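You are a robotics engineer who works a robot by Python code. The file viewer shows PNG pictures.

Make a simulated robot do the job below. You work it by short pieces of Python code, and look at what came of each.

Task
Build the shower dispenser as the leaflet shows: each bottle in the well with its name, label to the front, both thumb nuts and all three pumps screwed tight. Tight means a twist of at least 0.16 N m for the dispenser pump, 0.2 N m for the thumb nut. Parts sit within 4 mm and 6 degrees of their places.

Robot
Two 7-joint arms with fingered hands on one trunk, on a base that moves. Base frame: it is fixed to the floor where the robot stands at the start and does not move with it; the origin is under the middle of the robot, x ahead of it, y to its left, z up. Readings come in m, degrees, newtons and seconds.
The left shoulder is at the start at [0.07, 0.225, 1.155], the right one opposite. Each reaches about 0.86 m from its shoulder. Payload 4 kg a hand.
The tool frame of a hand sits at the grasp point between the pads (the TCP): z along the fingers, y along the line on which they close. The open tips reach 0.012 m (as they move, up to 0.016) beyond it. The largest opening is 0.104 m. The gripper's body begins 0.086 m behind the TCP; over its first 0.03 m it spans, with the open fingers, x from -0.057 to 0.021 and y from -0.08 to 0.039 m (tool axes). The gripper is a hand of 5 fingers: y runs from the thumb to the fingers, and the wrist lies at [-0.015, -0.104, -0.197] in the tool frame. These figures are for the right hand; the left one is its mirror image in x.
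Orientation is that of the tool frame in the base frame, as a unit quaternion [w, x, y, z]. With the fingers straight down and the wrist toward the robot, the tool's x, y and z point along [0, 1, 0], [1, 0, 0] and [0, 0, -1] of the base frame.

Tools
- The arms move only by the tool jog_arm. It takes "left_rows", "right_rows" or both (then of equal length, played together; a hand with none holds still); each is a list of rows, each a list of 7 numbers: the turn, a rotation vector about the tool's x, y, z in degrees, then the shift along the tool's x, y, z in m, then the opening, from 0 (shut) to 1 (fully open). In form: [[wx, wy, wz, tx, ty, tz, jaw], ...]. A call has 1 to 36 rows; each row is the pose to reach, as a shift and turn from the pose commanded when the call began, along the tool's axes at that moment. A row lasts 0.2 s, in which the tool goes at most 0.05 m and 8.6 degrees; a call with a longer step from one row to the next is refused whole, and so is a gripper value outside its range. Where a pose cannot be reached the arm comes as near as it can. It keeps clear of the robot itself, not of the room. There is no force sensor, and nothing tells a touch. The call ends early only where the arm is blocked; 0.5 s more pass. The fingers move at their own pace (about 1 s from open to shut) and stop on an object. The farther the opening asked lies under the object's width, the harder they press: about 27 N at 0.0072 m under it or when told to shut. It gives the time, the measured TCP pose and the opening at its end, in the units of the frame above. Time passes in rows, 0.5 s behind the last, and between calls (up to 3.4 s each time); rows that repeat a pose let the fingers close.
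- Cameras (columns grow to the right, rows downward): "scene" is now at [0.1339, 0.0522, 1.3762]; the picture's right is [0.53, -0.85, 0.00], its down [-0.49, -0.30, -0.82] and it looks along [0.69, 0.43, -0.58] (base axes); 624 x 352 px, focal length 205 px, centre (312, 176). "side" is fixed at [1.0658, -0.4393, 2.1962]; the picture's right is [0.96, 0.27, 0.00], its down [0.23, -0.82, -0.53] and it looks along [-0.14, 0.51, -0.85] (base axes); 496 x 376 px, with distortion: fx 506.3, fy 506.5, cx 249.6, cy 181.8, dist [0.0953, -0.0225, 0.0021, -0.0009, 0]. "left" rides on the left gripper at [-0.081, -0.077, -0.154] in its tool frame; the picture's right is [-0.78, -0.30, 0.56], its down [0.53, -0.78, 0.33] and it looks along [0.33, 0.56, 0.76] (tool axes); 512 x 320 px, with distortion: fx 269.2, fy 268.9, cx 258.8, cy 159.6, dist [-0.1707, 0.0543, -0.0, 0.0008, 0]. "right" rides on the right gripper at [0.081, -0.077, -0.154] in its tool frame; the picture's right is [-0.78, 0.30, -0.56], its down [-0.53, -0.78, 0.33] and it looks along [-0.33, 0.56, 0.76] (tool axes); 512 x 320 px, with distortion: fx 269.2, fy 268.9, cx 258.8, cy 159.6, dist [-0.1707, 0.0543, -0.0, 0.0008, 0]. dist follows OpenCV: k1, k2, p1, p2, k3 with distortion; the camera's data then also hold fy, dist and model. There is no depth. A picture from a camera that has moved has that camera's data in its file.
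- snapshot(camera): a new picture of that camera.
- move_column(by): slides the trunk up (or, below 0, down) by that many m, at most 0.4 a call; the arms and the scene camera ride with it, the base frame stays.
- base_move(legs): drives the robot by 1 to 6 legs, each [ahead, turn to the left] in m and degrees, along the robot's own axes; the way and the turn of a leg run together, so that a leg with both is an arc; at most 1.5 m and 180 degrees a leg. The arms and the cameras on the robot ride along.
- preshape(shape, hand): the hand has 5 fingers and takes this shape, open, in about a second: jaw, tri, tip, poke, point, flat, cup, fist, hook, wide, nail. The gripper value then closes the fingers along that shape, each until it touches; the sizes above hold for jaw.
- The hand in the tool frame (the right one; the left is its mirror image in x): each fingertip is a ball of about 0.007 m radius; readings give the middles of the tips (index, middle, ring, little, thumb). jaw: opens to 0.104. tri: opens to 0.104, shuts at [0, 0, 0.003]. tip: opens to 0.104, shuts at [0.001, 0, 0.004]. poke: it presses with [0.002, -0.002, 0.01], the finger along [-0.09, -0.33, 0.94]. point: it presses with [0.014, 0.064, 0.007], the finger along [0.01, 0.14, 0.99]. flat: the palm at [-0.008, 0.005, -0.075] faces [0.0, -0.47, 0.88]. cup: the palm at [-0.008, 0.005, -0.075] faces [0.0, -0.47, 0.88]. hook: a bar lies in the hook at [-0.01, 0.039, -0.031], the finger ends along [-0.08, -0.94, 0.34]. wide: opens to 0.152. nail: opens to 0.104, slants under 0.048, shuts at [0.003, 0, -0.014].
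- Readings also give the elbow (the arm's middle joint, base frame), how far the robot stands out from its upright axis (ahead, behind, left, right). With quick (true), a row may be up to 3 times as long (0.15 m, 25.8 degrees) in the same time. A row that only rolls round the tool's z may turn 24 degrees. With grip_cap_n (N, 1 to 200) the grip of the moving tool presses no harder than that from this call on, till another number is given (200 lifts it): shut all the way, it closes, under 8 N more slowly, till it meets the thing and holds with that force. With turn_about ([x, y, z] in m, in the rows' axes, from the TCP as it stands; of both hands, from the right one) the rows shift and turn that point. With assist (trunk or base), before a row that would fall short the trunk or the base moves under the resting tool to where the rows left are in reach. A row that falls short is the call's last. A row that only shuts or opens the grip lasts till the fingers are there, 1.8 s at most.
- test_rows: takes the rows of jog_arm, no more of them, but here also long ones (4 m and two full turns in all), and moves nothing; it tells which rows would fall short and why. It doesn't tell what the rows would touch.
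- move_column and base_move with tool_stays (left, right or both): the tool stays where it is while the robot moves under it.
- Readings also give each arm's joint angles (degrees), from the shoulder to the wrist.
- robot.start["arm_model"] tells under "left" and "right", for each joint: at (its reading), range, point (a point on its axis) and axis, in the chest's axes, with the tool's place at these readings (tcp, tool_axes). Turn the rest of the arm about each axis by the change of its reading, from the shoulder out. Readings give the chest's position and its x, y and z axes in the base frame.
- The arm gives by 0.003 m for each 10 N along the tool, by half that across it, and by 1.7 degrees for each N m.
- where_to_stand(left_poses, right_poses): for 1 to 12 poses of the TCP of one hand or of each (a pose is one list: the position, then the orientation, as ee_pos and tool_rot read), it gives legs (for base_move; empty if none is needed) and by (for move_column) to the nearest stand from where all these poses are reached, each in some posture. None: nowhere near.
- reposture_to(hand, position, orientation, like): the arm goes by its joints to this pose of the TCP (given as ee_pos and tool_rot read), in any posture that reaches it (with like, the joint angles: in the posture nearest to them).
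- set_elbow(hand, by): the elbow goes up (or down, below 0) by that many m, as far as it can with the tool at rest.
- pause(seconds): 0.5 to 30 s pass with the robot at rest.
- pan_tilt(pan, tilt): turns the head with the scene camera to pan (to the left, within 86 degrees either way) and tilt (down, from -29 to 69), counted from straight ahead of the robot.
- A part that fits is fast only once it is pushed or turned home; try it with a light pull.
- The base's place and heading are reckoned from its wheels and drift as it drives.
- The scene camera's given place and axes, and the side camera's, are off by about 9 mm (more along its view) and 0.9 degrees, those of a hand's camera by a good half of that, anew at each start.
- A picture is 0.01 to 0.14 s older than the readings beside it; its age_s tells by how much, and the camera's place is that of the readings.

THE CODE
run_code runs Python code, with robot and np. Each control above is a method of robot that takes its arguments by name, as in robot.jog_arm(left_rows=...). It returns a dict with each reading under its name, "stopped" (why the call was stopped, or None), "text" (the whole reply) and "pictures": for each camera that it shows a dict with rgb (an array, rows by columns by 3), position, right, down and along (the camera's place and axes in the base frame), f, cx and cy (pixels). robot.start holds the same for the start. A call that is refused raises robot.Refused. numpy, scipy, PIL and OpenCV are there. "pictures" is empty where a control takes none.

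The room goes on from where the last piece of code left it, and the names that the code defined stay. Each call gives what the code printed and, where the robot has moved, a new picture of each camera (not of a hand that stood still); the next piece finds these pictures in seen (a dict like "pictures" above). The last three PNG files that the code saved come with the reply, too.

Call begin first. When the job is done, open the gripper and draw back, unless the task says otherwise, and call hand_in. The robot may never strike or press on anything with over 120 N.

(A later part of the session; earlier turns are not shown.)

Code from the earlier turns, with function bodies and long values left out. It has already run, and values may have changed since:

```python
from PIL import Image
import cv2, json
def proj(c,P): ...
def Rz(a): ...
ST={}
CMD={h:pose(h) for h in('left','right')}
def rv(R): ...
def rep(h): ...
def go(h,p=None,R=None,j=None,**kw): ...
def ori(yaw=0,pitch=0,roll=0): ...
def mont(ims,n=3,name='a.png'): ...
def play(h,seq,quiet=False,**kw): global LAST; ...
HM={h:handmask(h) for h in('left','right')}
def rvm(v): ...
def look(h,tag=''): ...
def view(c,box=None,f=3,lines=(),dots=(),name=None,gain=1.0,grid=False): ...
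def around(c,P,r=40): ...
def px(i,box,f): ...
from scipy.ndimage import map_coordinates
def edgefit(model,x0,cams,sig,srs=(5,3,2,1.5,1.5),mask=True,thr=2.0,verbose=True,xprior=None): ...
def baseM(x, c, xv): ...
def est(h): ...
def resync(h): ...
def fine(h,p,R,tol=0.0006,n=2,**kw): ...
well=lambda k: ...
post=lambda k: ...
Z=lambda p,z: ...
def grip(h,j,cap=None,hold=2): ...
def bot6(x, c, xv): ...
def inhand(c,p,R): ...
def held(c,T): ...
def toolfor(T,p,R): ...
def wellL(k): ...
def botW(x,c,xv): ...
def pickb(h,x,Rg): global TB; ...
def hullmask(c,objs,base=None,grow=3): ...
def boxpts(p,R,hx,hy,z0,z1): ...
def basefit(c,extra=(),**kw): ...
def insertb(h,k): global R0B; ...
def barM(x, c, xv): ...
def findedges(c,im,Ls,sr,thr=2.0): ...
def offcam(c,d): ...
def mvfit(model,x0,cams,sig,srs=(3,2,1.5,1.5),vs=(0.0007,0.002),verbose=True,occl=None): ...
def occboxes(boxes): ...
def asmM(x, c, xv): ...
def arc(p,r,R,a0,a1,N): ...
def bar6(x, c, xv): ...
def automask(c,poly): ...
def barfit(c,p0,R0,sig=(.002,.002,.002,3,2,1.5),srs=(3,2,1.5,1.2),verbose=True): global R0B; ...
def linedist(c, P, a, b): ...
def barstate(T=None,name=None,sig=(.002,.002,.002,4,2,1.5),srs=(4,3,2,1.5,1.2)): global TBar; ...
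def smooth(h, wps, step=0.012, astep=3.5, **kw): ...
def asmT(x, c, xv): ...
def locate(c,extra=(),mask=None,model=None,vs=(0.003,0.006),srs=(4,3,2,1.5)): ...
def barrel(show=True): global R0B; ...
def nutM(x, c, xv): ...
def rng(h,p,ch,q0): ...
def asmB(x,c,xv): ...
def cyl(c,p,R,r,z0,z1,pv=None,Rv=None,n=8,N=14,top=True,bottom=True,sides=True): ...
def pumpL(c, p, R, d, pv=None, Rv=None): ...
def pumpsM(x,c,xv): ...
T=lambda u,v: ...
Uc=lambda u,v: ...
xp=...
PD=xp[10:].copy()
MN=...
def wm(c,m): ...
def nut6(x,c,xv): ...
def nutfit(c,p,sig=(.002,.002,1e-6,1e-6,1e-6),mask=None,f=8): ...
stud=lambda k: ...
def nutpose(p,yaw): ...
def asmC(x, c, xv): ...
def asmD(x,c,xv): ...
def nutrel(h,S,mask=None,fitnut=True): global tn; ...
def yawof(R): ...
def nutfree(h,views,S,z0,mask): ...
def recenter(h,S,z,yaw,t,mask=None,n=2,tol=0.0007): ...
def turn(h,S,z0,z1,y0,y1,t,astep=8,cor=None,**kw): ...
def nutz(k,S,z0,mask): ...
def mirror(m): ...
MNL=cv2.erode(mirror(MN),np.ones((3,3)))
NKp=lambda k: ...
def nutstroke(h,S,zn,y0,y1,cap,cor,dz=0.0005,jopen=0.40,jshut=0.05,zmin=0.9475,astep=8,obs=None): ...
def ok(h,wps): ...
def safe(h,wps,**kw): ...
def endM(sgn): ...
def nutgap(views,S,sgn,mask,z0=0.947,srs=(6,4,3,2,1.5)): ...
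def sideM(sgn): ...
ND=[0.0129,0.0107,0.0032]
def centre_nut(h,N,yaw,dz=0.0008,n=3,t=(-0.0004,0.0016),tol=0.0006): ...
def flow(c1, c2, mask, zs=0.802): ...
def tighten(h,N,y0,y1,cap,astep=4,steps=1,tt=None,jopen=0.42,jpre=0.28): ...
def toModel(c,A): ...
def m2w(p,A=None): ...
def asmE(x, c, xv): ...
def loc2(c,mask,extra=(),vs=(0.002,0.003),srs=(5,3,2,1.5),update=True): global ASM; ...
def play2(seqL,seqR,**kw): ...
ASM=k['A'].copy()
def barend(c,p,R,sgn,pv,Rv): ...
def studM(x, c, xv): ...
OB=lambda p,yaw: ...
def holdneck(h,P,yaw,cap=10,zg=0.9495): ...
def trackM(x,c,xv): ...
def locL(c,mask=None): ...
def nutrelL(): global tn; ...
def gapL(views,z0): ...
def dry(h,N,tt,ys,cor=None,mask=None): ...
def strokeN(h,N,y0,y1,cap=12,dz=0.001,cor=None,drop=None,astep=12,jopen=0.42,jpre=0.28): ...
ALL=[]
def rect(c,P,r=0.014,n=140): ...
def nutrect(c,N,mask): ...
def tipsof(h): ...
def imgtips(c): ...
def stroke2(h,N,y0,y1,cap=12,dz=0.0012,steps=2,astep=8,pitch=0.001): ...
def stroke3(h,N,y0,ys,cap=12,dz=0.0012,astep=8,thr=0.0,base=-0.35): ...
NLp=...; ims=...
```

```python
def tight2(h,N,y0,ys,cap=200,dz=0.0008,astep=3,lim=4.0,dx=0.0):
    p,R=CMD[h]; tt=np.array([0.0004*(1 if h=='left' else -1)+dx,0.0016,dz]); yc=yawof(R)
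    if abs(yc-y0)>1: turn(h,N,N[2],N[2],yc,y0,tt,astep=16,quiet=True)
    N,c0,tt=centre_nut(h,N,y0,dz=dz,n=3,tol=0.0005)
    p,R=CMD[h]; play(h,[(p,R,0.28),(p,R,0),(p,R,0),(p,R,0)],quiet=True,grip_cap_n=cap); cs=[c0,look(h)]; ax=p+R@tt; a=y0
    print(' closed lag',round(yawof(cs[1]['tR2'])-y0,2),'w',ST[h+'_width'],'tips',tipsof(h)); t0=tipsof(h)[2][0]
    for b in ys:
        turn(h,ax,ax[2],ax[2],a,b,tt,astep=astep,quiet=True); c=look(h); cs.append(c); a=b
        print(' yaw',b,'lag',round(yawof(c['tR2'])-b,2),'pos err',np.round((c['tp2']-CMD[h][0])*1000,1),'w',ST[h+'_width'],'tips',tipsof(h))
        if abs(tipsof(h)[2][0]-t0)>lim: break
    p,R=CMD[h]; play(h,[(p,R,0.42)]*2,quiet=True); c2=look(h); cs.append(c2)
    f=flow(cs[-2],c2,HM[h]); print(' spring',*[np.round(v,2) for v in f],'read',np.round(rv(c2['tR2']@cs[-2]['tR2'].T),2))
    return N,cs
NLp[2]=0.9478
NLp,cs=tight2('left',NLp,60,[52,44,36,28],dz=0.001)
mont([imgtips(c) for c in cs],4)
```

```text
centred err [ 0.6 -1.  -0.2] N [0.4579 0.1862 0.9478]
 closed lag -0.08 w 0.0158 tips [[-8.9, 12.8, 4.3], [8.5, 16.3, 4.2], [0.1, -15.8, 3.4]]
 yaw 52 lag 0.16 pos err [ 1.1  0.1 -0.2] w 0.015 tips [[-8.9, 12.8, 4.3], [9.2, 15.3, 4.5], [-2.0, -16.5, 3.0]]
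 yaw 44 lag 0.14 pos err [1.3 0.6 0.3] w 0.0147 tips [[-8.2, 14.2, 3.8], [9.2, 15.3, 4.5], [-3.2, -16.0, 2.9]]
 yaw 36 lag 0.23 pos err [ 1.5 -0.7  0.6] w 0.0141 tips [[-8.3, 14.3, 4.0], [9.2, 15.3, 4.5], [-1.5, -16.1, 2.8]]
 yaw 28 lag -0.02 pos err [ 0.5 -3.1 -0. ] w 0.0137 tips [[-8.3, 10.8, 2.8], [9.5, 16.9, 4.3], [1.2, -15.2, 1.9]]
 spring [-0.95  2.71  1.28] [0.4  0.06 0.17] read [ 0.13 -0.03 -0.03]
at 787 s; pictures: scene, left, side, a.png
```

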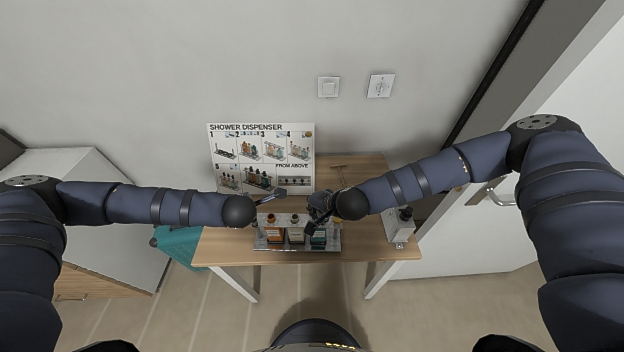

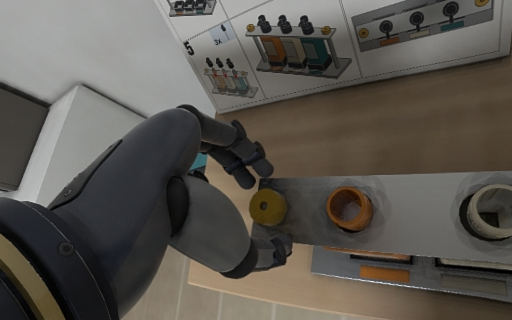

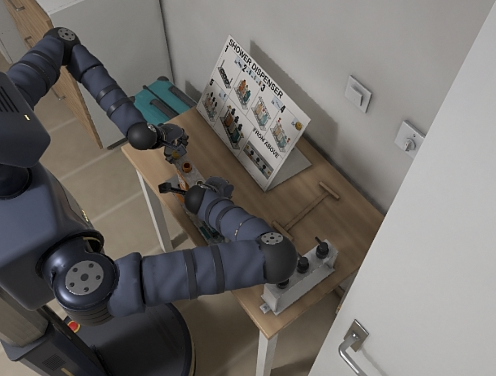

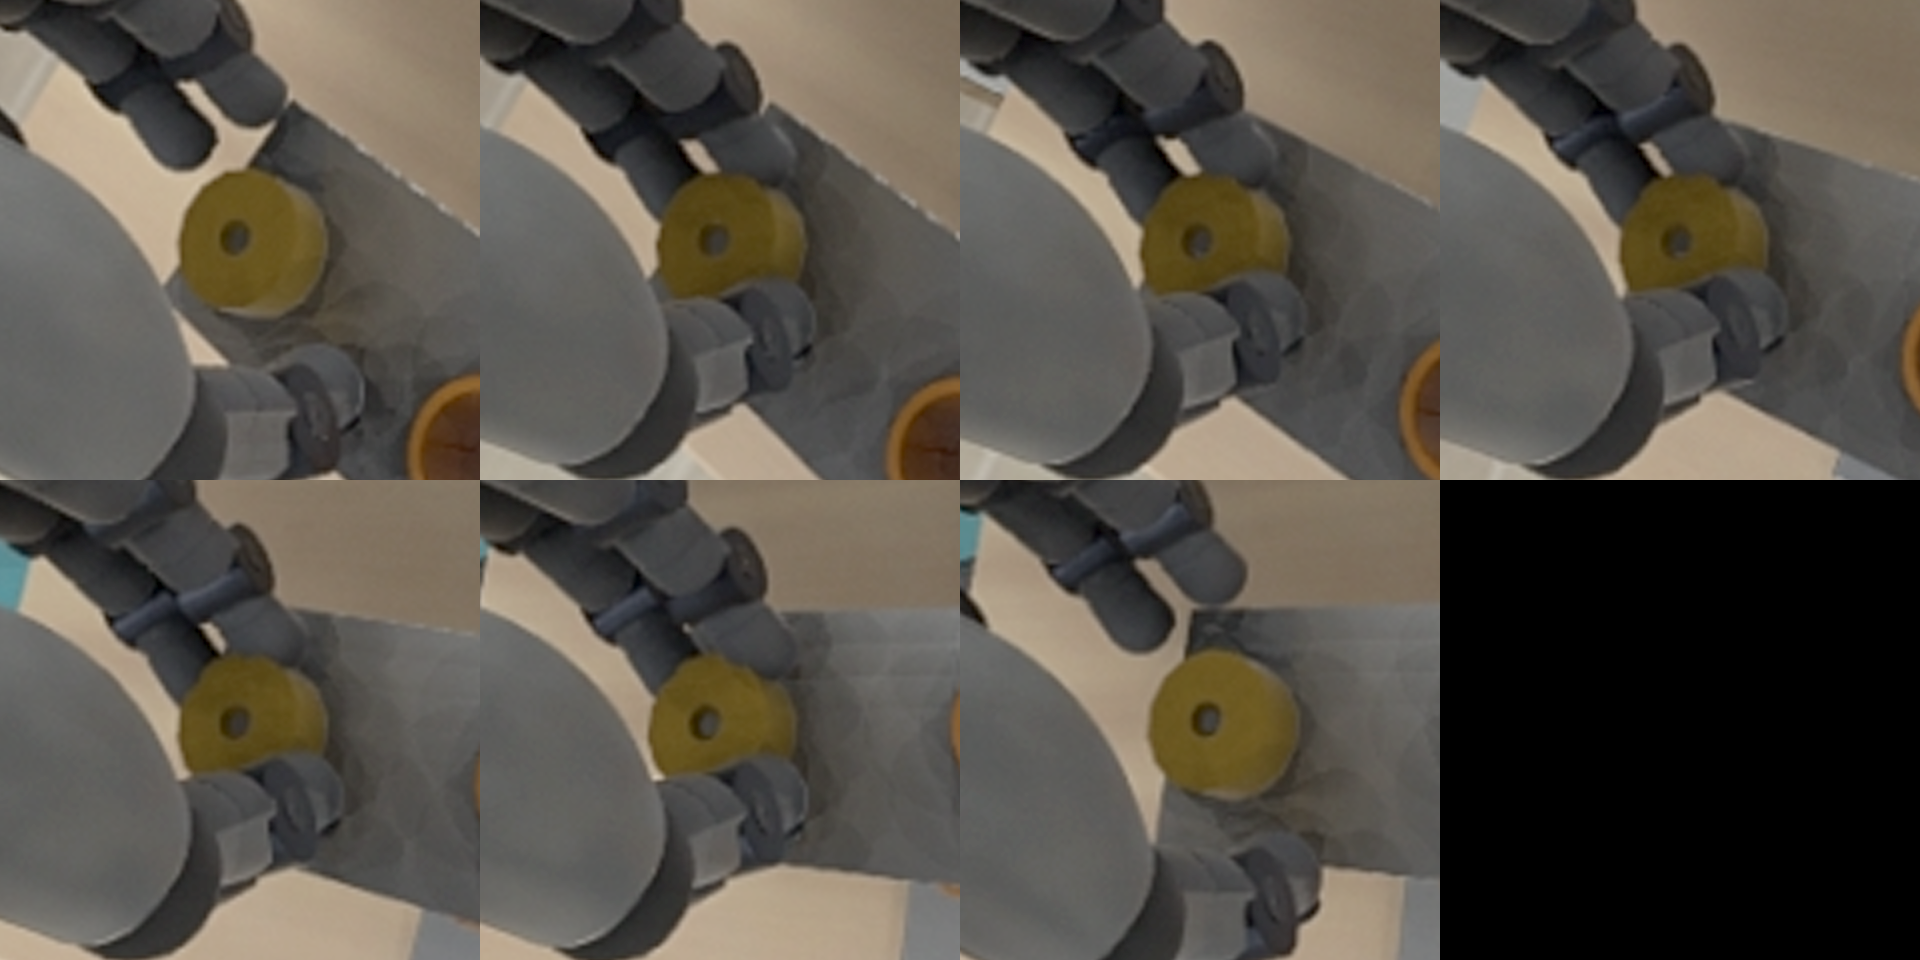

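```python
def polyphase(c,N,mask,ns=(8,10,12,14,16,18,20,24)):
    x=edgefit(nut6,[*N,0,0],[wm(c,mask)],(.003,.003,1e-6,1e-6,1e-6),srs=(6,4,3,2,1.5),verbose=False)
    d=c['position']-x[:3]; a0=np.degrees(np.arctan2(d[1],d[0]))
    im=c['rgb'].astype(np.float32); yl=cv2.GaussianBlur((im[...,0]+im[...,1])/2-im[...,2],(0,0),0.4)
    out=[]
    for (lo,hi,dz) in ((a0+85,a0+275,0),(a0-75,a0+75,-ND[1])):
        A=np.arange(lo,hi,2.); rs=np.linspace(0.0110,0.0148,39)
        P=x[:3]+np.stack([np.cos(np.radians(A))[:,None]*rs,np.sin(np.radians(A))[:,None]*rs,np.full((len(A),len(rs)),dz)],-1)
        uv=proj(c,P.reshape(-1,3)); V=map_coordinates(yl,[uv[:,1],uv[:,0]],order=3).reshape(len(A),-1)
        inn=V[:,:4].mean(1,keepdims=True); o=V[:,-4:].mean(1,keepdims=True); r=rs[0]+np.clip((V-o)/(inn-o+1e-6),-.2,1.2).sum(1)*1e-4
        w=((inn-o)[:,0]>15)*1.
        t=np.radians(A); B=np.c_[np.ones_like(t),np.cos(t),np.sin(t),np.cos(2*t),np.sin(2*t),np.cos(3*t),np.sin(3*t)]
        r=r-B@np.linalg.lstsq(B*w[:,None],r*w,rcond=None)[0]
        out.append((t,np.clip(r,-3e-4,3e-4),w))
    t,r,w=[np.concatenate(v) for v in zip(*out)]
    return {n:(round(abs(z)*1e6),round(np.degrees(np.angle(z))/n%(360/n),1)) for n in ns for z in [2*(r*w*np.exp(1j*n*t)).sum()/w.sum()]}
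for k in ALL[-8:]:
    print(polyphase(k[0],NLp,MNL,(10,12,14,16)),'|',polyphase(k[-1],NLp,MNL,(10,12,14,16)))
print(polyphase(cs[0],NLp,MNL,(10,12,14,16)),'|',polyphase(cs[-1],NLp,MNL,(10,12,14,16)))
```

```text
{10: (21, np.float64(7.0)), 12: (26, np.float64(7.8)), 14: (68, np.float64(3.8)), 16: (27, np.float64(21.2))} | {10: (22, np.float64(15.6)), 12: (9, np.float64(28.5)), 14: (43, np.float64(9.8)), 16: (10, np.float64(11.0))}
{10: (28, np.float64(15.5)), 12: (15, np.float64(10.2)), 14: (71, np.float64(9.1)), 16: (30, np.float64(10.0))} | {10: (13, np.float64(18.5)), 12: (26, np.float64(20.7)), 14: (50, np.float64(22.4)), 16: (7, np.float64(9.5))}
{10: (8, np.float64(10.0)), 12: (33, np.float64(2.2)), 14: (43, np.float64(22.3)), 16: (24, np.float64(17.5))} | {10: (21, np.float64(15.9)), 12: (23, np.float64(24.3)), 14: (51, np.float64(4.0)), 16: (16, np.float64(11.8))}
{10: (25, np.float64(12.8)), 12: (31, np.float64(6.6)), 14: (58, np.float64(3.9)), 16: (22, np.float64(19.4))} | {10: (12, np.float64(24.6)), 12: (7, np.float64(6.6)), 14: (42, np.float64(2.4)), 16: (10, np.float64(13.8))}
{10: (17, np.float64(6.6)), 12: (17, np.float64(2.9)), 14: (69, np.float64(2.4)), 16: (29, np.float64(19.6))} | {10: (15, np.float64(19.2)), 12: (10, np.float64(17.1)), 14: (52, np.float64(14.4)), 16: (15, np.float64(1.9))}
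{10: (22, np.float64(22.0)), 12: (18, np.float64(28.9)), 14: (46, np.float64(14.6)), 16: (24, np.float64(13.0))} | {10: (16, np.float64(23.8)), 12: (25, np.float64(23.7)), 14: (67, np.float64(25.4)), 16: (19, np.float64(4.5))}
{10: (16, np.float64(8.0)), 12: (48, np.float64(6.8)), 14: (63, np.float64(2.5)), 16: (7, np.float64(19.3))} | {10: (15, np.float64(14.0)), 12: (6, np.float64(29.0)), 14: (63, np.float64(13.6)), 16: (7, np.float64(8.4))}
{10: (1, np.float64(11.4)), 12: (9, np.float64(26.4)), 14: (46, np.float64(13.4)), 16: (21, np.float64(12.6))} | {10: (14, np.float64(22.1)), 12: (12, np.float64(22.1)), 14: (60, np.float64(22.7)), 16: (13, np.float64(8.8))}
{10: (22, np.float64(6.5)), 12: (23, np.float64(8.1)), 14: (38, np.float64(21.0)), 16: (2, np.float64(11.8))} | {10: (34, np.float64(12.5)), 12: (17, np.float64(16.3)), 14: (60, np.float64(2.2)), 16: (18, np.float64(18.3))}
at 787 s; pictures: none, as the robot has not moved
```

```python
def ph(c,N,h): return polyphase(c,N,MNL if h=='left' else MN,(14,))[14]
NLp,cs=tight2('left',NLp,60,[52,44,38],dz=0.001)
print(ph(cs[0],NLp,'left'),ph(cs[-1],NLp,'left'))
mont([imgtips(c) for c in cs],3)
```

```text
centred err [-0.6  0.9 -0.1] N [0.459  0.1857 0.9478]
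 closed lag 0.26 w 0.02 tips [[-7.9, 15.8, 3.4], [9.1, 14.6, 1.6], [-1.1, -15.4, 2.3]]
 yaw 52 lag 0.26 pos err [-2.2  0.7  0.3] w 0.0191 tips [[-7.1, 17.0, 3.7], [9.1, 14.6, 1.6], [-2.6, -14.7, 2.2]]
 yaw 44 lag 0.22 pos err [-2.2  0.1  0.8] w 0.019 tips [[-9.5, 16.0, 4.4], [9.9, 14.6, 2.2], [-4.6, -15.4, 2.3]]
 yaw 38 lag 0.28 pos err [-2.6  0.3  0.1] w 0.0189 tips [[-10.7, 17.5, 4.1], [9.9, 14.6, 2.2], [-3.0, -13.3, 2.8]]
 spring [ 1.36  0.1  -0.61] [-0.15 -0.19 -0.31] read [-0.1   0.01 -0.32]
(31, np.float64(0.9)) (55, np.float64(24.1))
at 797 s; pictures: scene, left, side, a.png
```

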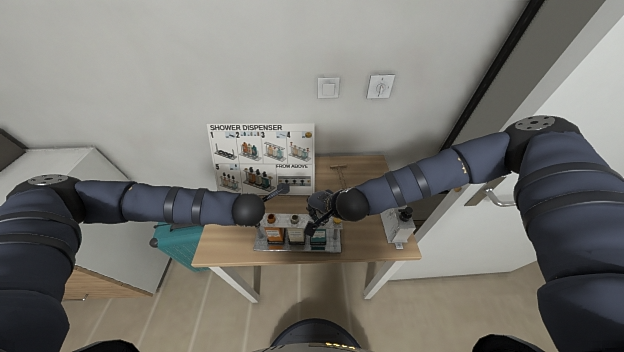

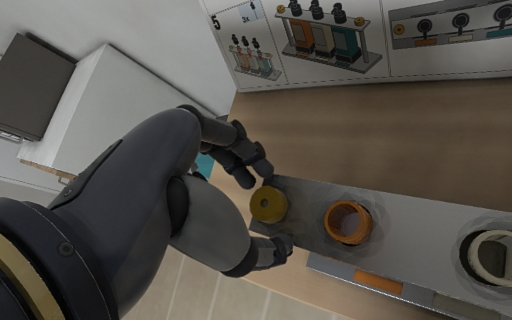

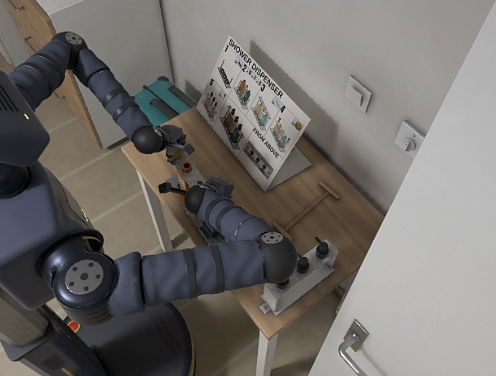

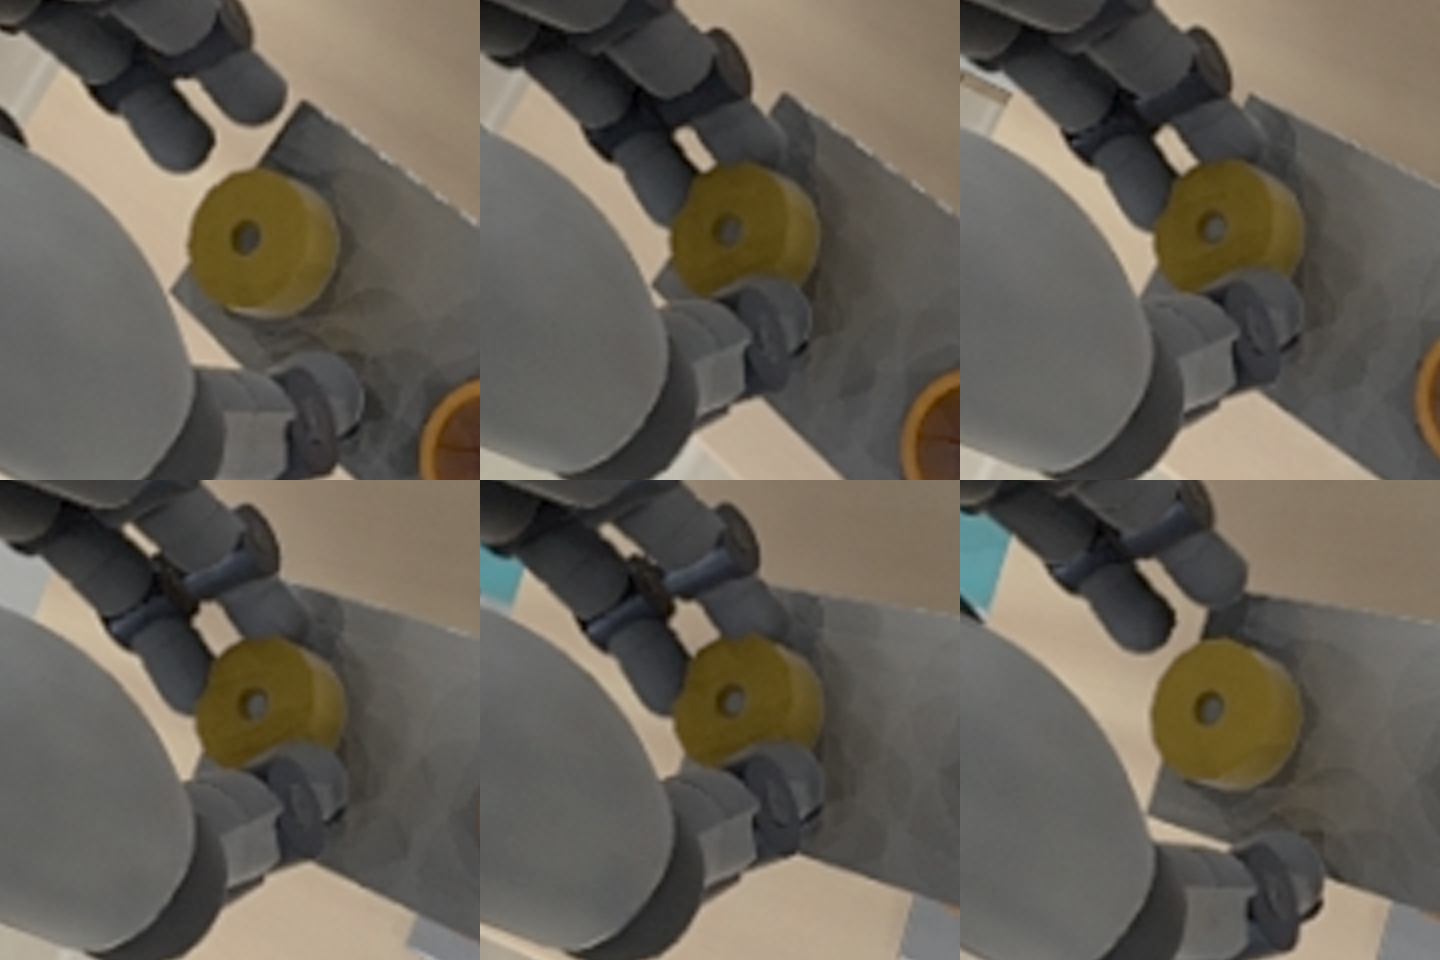

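```python
NLp,cs=tight2('left',NLp,65,[57,49,43],dz=0.0005)
print(ph(cs[0],NLp,'left'),ph(cs[-1],NLp,'left'))
mont([imgtips(c) for c in cs],3)
```

```text
centred err [ 0.8 -0.6  0.7] N [0.4588 0.1861 0.9478]
 closed lag -0.35 w 0.0191 tips [[-9.1, 13.3, 1.7], [10.1, 17.0, 3.0], [-3.7, -14.7, 2.1]]
 yaw 57 lag 0.43 pos err [ 0.2 -1.1 -0.3] w 0.0186 tips [[-8.9, 13.2, 3.3], [9.6, 16.0, 3.0], [-4.4, -13.2, 1.9]]
 yaw 49 lag 0.65 pos err [ 0.2 -2.  -0. ] w 0.0189 tips [[-9.1, 12.0, 3.0], [9.6, 16.0, 3.0], [-4.4, -13.2, 1.9]]
 yaw 43 lag 0.47 pos err [ 0.9 -2.7  0.8] w 0.0183 tips [[-9.1, 12.1, 2.8], [10.0, 16.8, 3.0], [-2.9, -14.2, 1.8]]
 spring [-1.24  4.02 -1.04] [ 0.07  0.17 -0.28] read [ 0.02  0.1  -0.29]
(55, np.float64(24.4)) (64, np.float64(12.4))
at 806 s; pictures: scene, left, side, a.png
```

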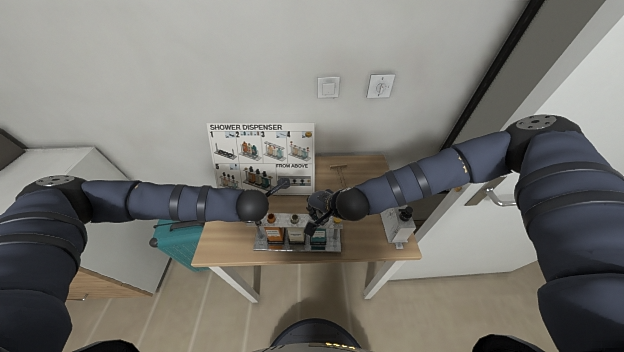

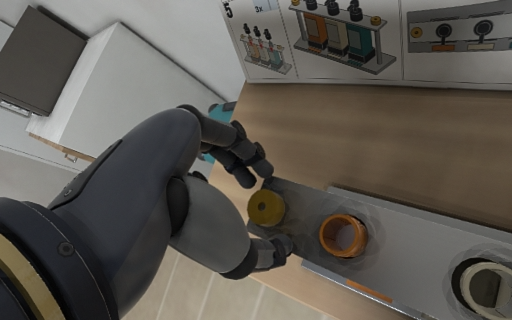

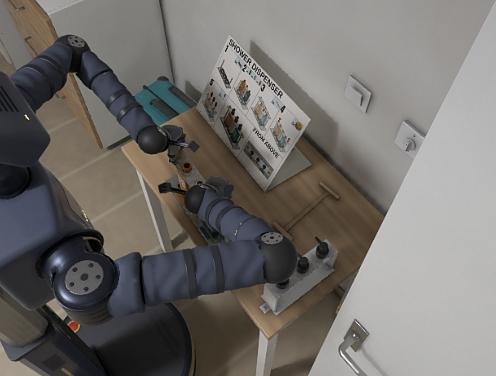

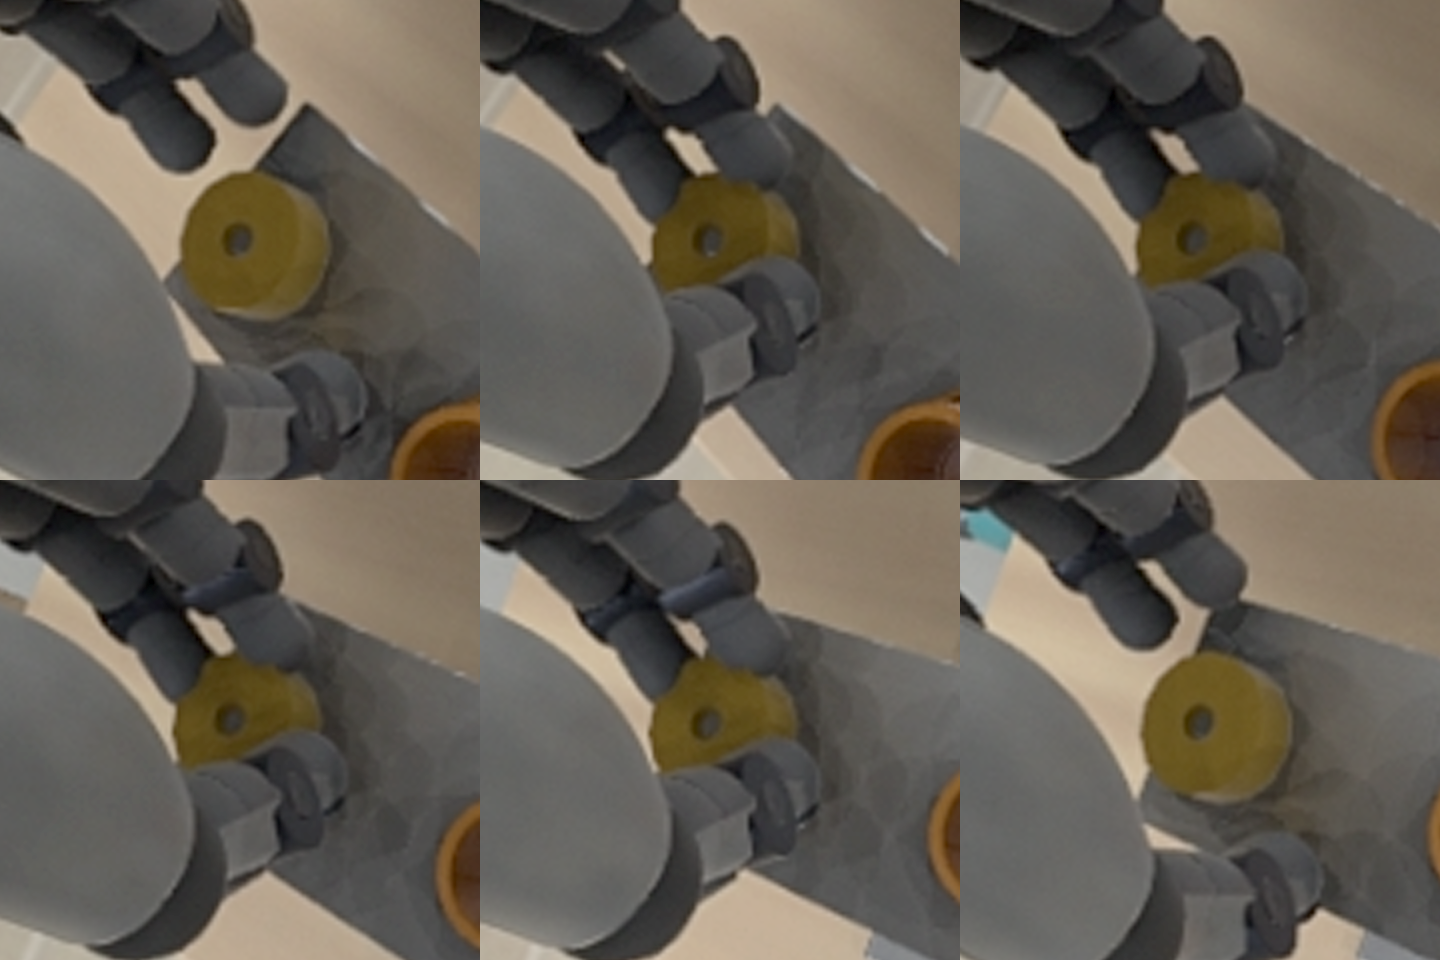

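```python
x,cc,_=gapL([cs[0],cs[-1],ALL[-1][-1]],0.9478)
p,R=CMD['left']
go('left',Z(p,0.995),R,0.42,step=0.012)
print(ASM, m2w(NKp(1)), m2w(NKp(0)), m2w(NKp(-1)))
holdneck('left',np.array([0.4565,0.1255,0.954]),-35,cap=10)
rep('left')
c=look('left'); view(c,None,2,name='a.png',gain=1.3);
```

```text
nut top over bar mm 15.21 xy [0.4594 0.1867] in hand [[1.5, 2.0, 1.5], [0.7, 0.8, 0.1], [-1.9, 0.6, 0.3]]
left p [0.4592 0.1841 0.9945] err mm [ 0.5 -0.  -0.5] rot err [0.01 0.16 0.17] w 0.0445 q [76.2, 40.5, -101.4, 122.7, 41.2, -102.6, 128.3] elb [0.33 0.43 1.26] t 807.6
[ 0.0012  0.0021 -1.6408] [0.4552 0.1269 0.    ] [0.4514 0.0508 0.    ] [ 0.4479 -0.0232  0.    ]
left fine err mm [-1.   0.1  1.6] deg [ 0.22  0.5  -0.27] w 0.0445 q [85.4, 51.2, -115.6, 122.8, 36.3, -43.8, 61.3] t 810.9
fit [0.4558 0.1232 0.954 ] n 30 rms px 0.2
left fine err mm [ 1.5 -1.2  0.5] deg [-0.3  -0.51  0.27] w 0.0445 q [80.9, 49.8, -115.4, 120.5, 29.4, -42.9, 65.4] t 812.6
left width 0.0288 tips [[-8.9, 22.1, 4.9], [10.3, 22.0, 3.2], [0.2, -23.1, 2.7]]
left width 0.0184 tips [[-9.0, 13.6, 2.5], [9.1, 13.6, 3.9], [0.1, -17.0, 2.2]]
left p [0.4558 0.1223 0.9492] err mm [-0.6 -0.4 -0.8] rot err [-0.03  0.04  0.01] w 0.0184 q [80.8, 49.8, -115.5, 120.5, 29.3, -42.9, 65.4] elb [0.3  0.46 1.28] t 815.7
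at 816 s; pictures: scene, left, side, a.png
```

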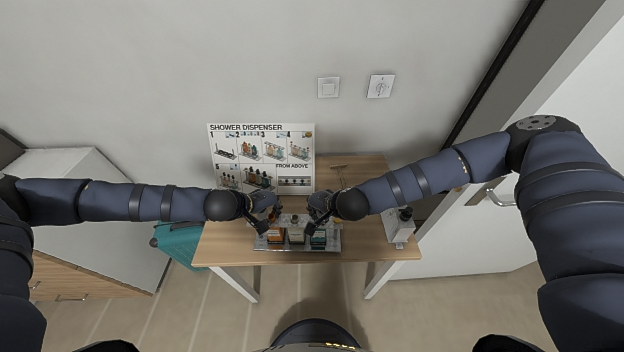

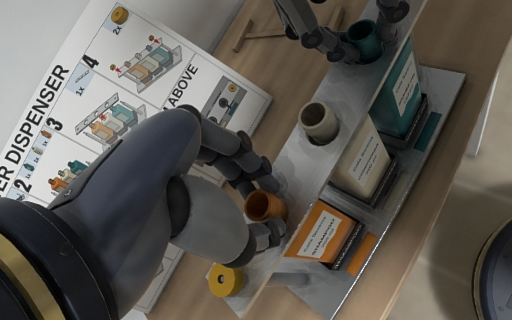

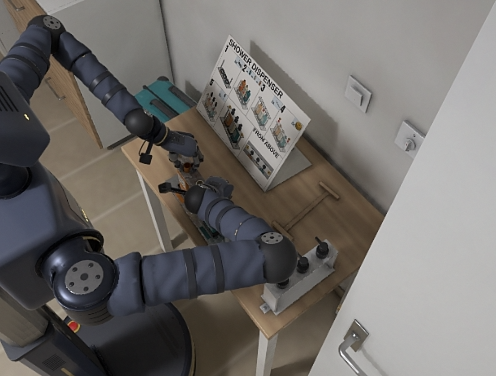

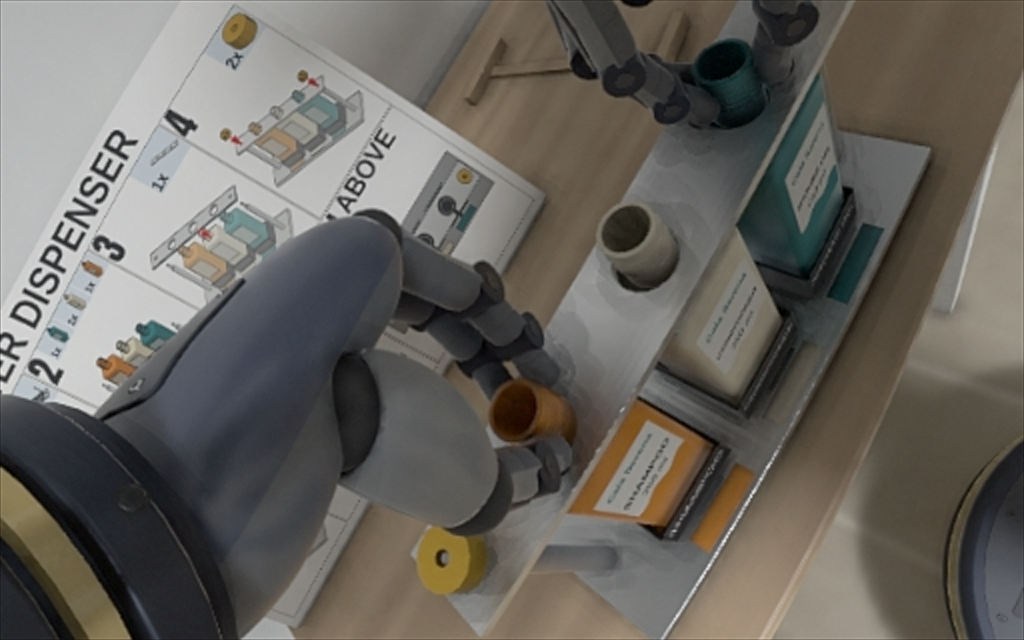

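```python
h='right'
resync(h); grip(h,0.42,hold=3)
p,R=CMD[h]
NRp=np.array([0.446,-0.083,0.9478])
safe(h,[(Z(p,0.99),R,0.42),(Z(NRp,0.99),ori(20),0.42),(Z(NRp,0.965),ori(20),0.42)],step=0.015)
c=resync(h)
x,im=nutfit(c,NRp,sig=(.004,.004,1e-6,1e-6,1e-6)); NRp=x[:3]
Image.fromarray(im).save('a.png')
```

```text
right width 0.0433 tips [[8.9, 29.0, 3.9], [-8.7, 28.9, 3.8], [-1.6, -29.0, 3.2]]
right p [ 0.4451 -0.0819  0.9656] err mm [-0.9  1.1  0.6] rot err [0.36 0.07 0.06] w 0.0433 q [87.9, 36.4, -122.5, 123.5, -154.1, 58.3, -86.2] elb [ 0.35 -0.41  1.31] t 819.8
nut [ 0.4472 -0.0836  0.9478  0.      0.    ] in hand mm [-1.8  1.5 16.8]
at 820 s; pictures: scene, right, side, a.png
```

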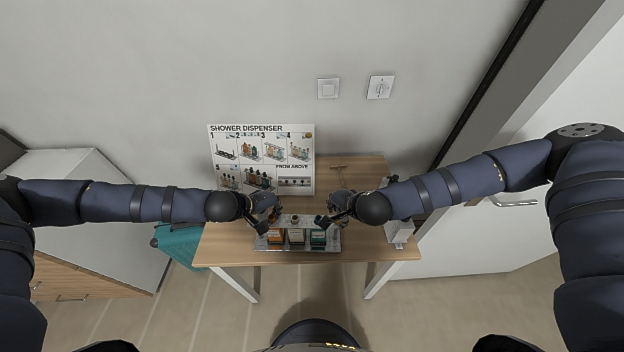

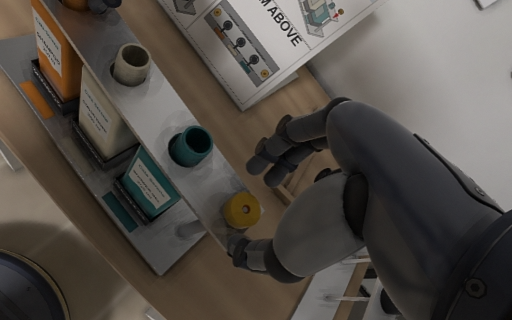

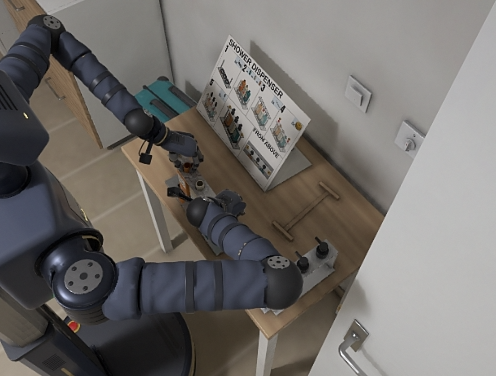

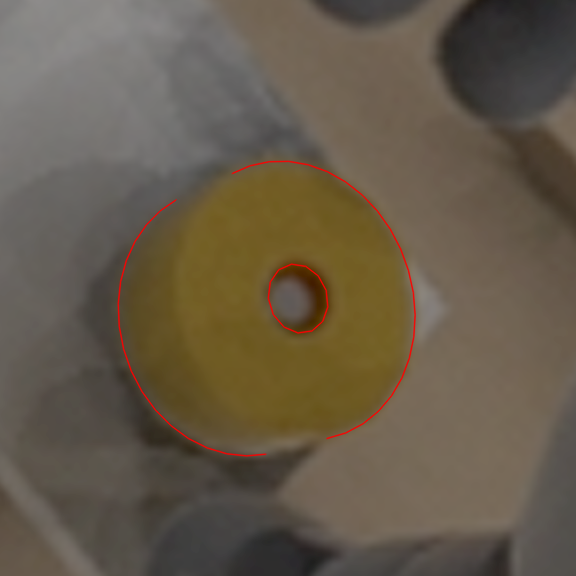

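```python
NRp,cs=tight2('right',NRp,20,[12,4,-2],dz=0.0008)
print(ph(cs[0],NRp,'right'),ph(cs[-1],NRp,'right'))
mont([imgtips(c) for c in cs],3)
```

```text
centred err [-0.2 -0.2  1. ] N [ 0.4472 -0.0841  0.9478]
 closed lag -0.39 w 0.0201 tips [[8.1, 15.1, 2.4], [-10.4, 15.4, 2.9], [1.5, -16.5, 2.4]]
 yaw 12 lag 0.26 pos err [-0.5  1.9 -0.3] w 0.0191 tips [[7.9, 14.1, 2.8], [-8.5, 15.4, 3.5], [1.5, -16.5, 2.4]]
 yaw 4 lag 0.34 pos err [-0.3  2.7 -0.6] w 0.0183 tips [[7.4, 12.8, 2.6], [-8.8, 16.3, 3.5], [-2.1, -16.0, 2.1]]
 yaw -2 lag 0.4 pos err [-0.3  2.6 -1.1] w 0.0178 tips [[8.7, 12.9, 3.7], [-6.4, 16.8, 3.0], [-2.1, -16.0, 2.1]]
 spring [ 0.46 -1.25 -0.33] [-0.19  0.11 -0.24] read [-0.02  0.1  -0.15]
(51, np.float64(4.5)) (46, np.float64(2.4))
at 829 s; pictures: scene, right, side, a.png
```

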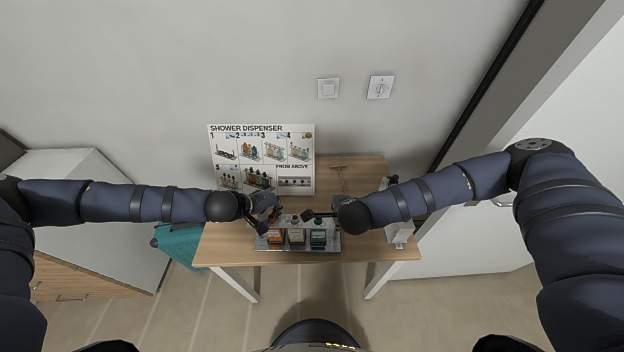

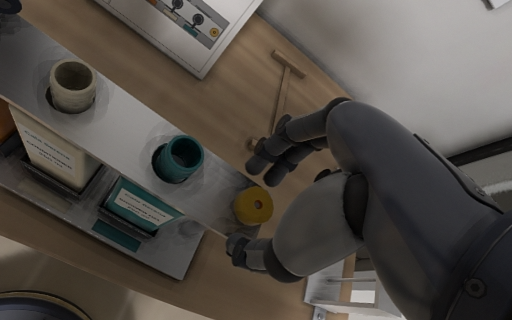

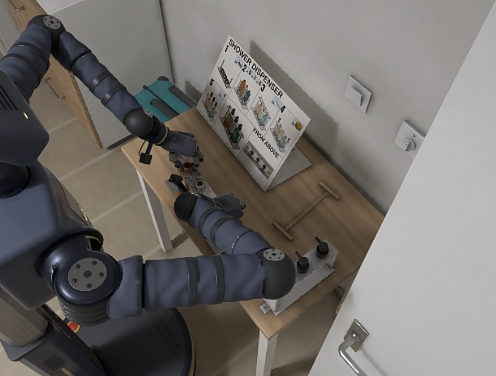

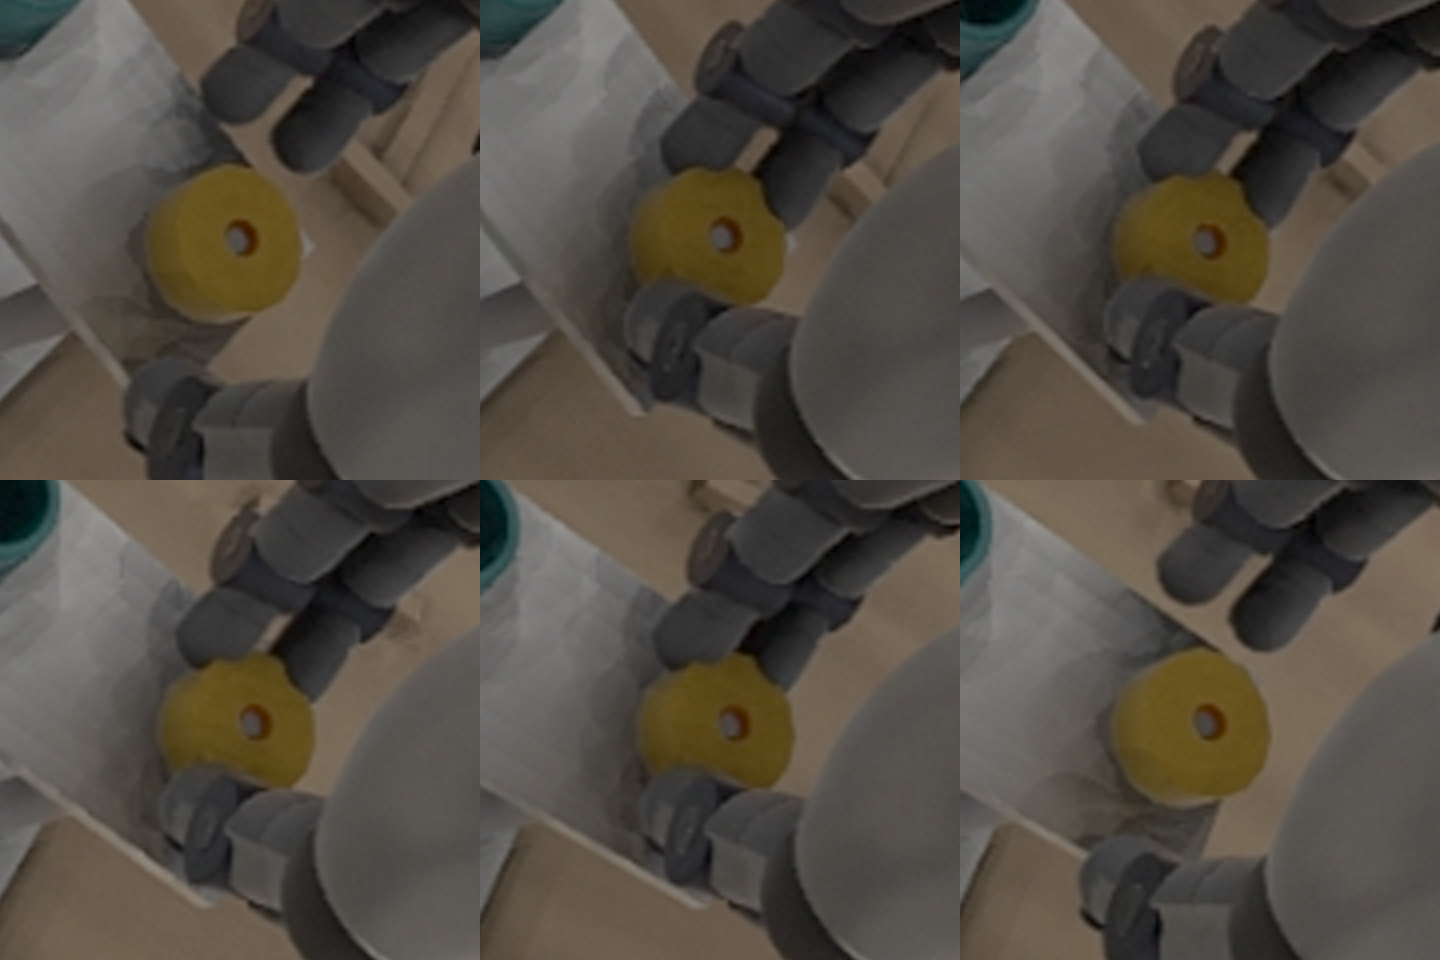

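```python
print(xp)
h='right'
p,R=CMD[h]
PP=[np.array([0.4678,-0.3117,0.9103]),np.array([0.5378,-0.3111,0.9103]),np.array([0.6079,-0.3105,0.9103])]
safe(h,[(Z(p,1.02),R,0.5),(Z(PP[0],1.02),ori(0),0.5),(Z(PP[0],0.99),ori(0),0.5)],step=0.025)
c=resync(h)
L=[]
for P in PP: L+=pumpL(c,P,Rz(91),PD)
view(c,None,3,L,name='a.png',gain=1.4);
```

```text
[ 0.4678 -0.3117 91.1145  0.5378 -0.3111 90.8101  0.6079 -0.3105 91.0379  0.9103  0.0165  0.0225  0.0114  0.038   0.049   0.032   0.0039  0.0424  0.0483]
right p [ 0.4702 -0.3119  0.9891] err mm [ 2.4 -0.2 -0.9] rot err [ 0.06  0.51 -0.09] w 0.0504 q [90.6, 73.8, -119.6, 122.8, -145.4, 48.7, -105.8] elb [ 0.18 -0.54  1.32] t 832.4
at 832 s; pictures: scene, right, side, a.png
```

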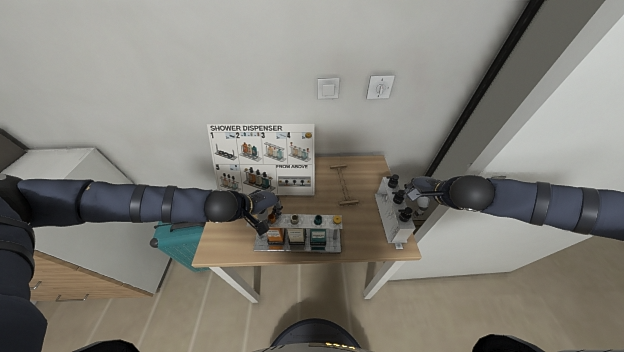

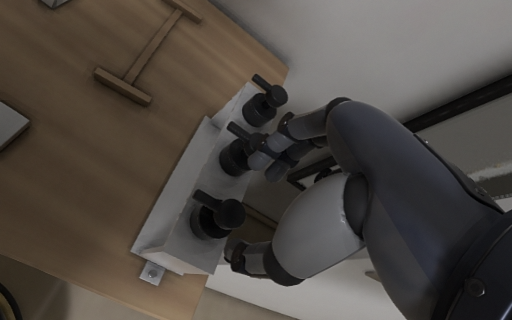

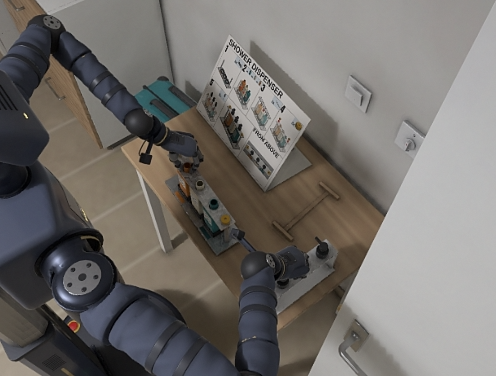

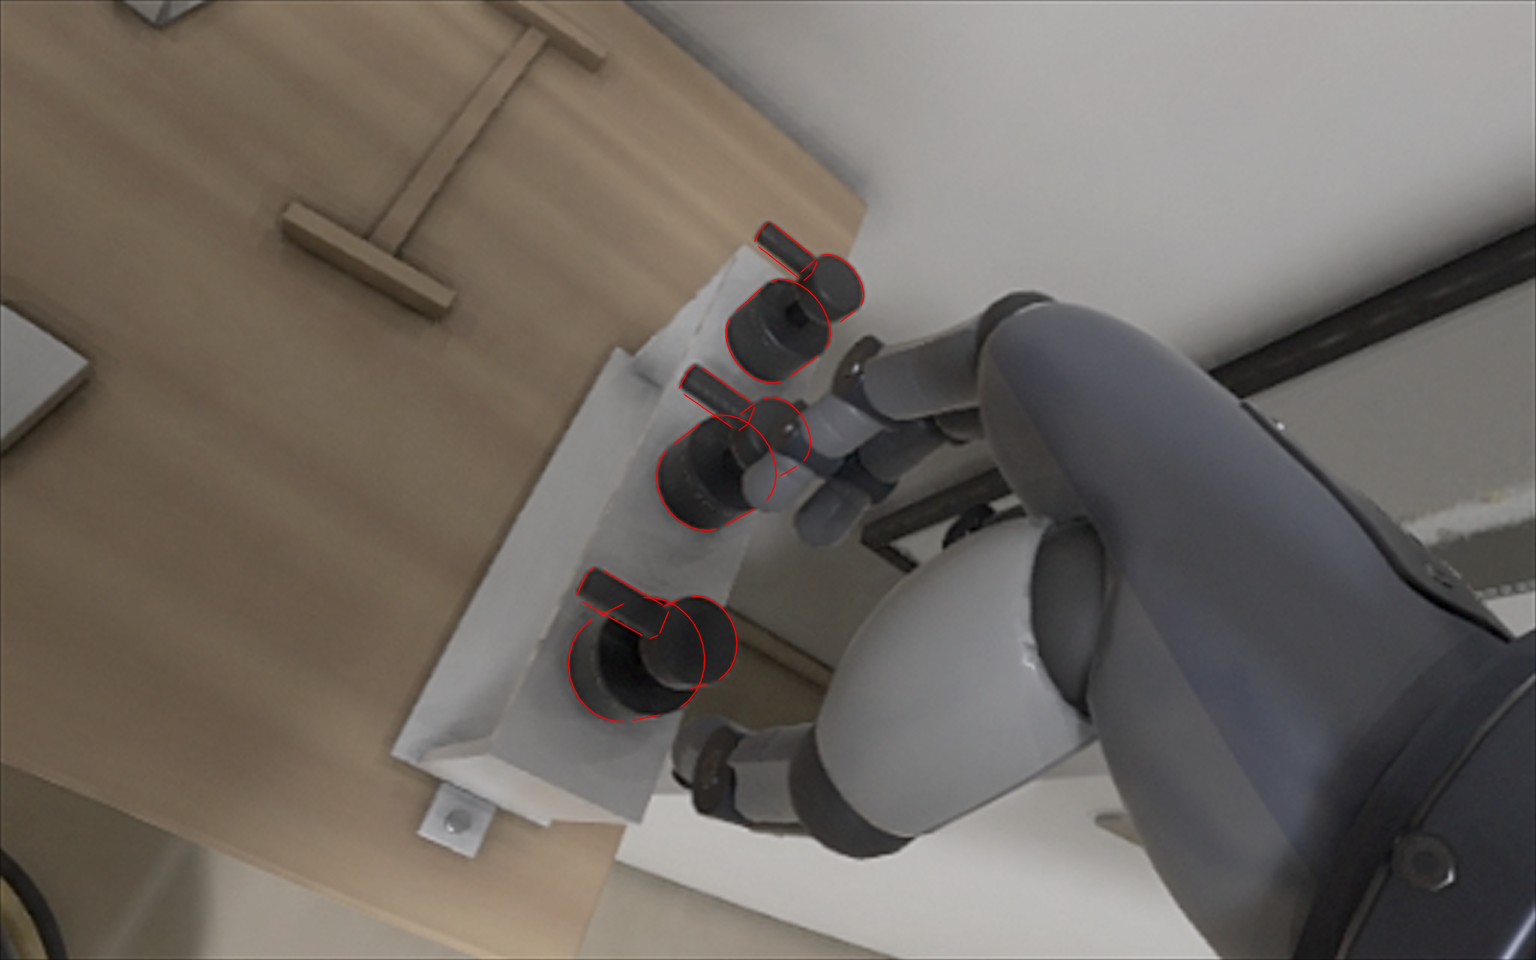

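```python
def pump6(x,c,xv):
    f=lambda x: rvm(np.radians([x[3],x[4],0]))@Rz(x[5])
    return pumpL(c,x[:3],f(x),PD,xv[:3],f(xv))
def pumpfit(c,x0,sig=(.002,.002,1e-6,1e-6,1e-6,3),mask=None,srs=(5,3,2,1.5),verbose=False):
    mask=(MN if c['cam']=='right' else MNL) if mask is None else mask
    return edgefit(pump6,x0,[wm(c,mask)],sig,srs=srs,verbose=verbose)
def pview(c,x,r=70,f=4,extra=[]): return view(c,around(c,x[:3]+[0,0,0.022],r),f,pump6(x,c,x)+extra,gain=1.7)
TP=np.array([-0.0002,0.0010,0.0165])   # collar bottom centre in the tool frame
x=pumpfit(c,[*PP[0],0,0,91]); print(x)
R=ori(0)
c=fine(h,Z(x[:3],0.965)-R@[TP[0],TP[1],0],R,n=1,step=0.015); x=pumpfit(c,x); print(x); ims=[pview(c,x)]
c=fine(h,x[:3]-R@TP,R,n=2,step=0.01); x=pumpfit(c,x); print(x,inhand(c,x[:3],np.eye(3))[0]*1000); ims+=[pview(c,x)]
mont(ims,2)
```

```text
[ 0.4678 -0.3116  0.9103  0.     -0.     90.7189]
right fine err mm [-0.5  0.8 -0.4] deg [-0.   -0.   -0.13] w 0.0504 q [86.2, 72.2, -119.8, 121.2, -151.6, 47.0, -101.0] t 833.1
[ 0.4671 -0.3109  0.9103  0.     -0.     90.5698]
right fine err mm [ 0.2 -0.8  0.7] deg [ 0.05 -0.12 -0.05] w 0.0504 q [80.1, 69.6, -119.5, 117.4, -158.6, 44.5, -95.5] t 834.7
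[ 0.468  -0.3114  0.9103  0.     -0.     89.771 ] [ 0.1691  1.6537 17.2017]
at 835 s; pictures: scene, right, side, a.png
```

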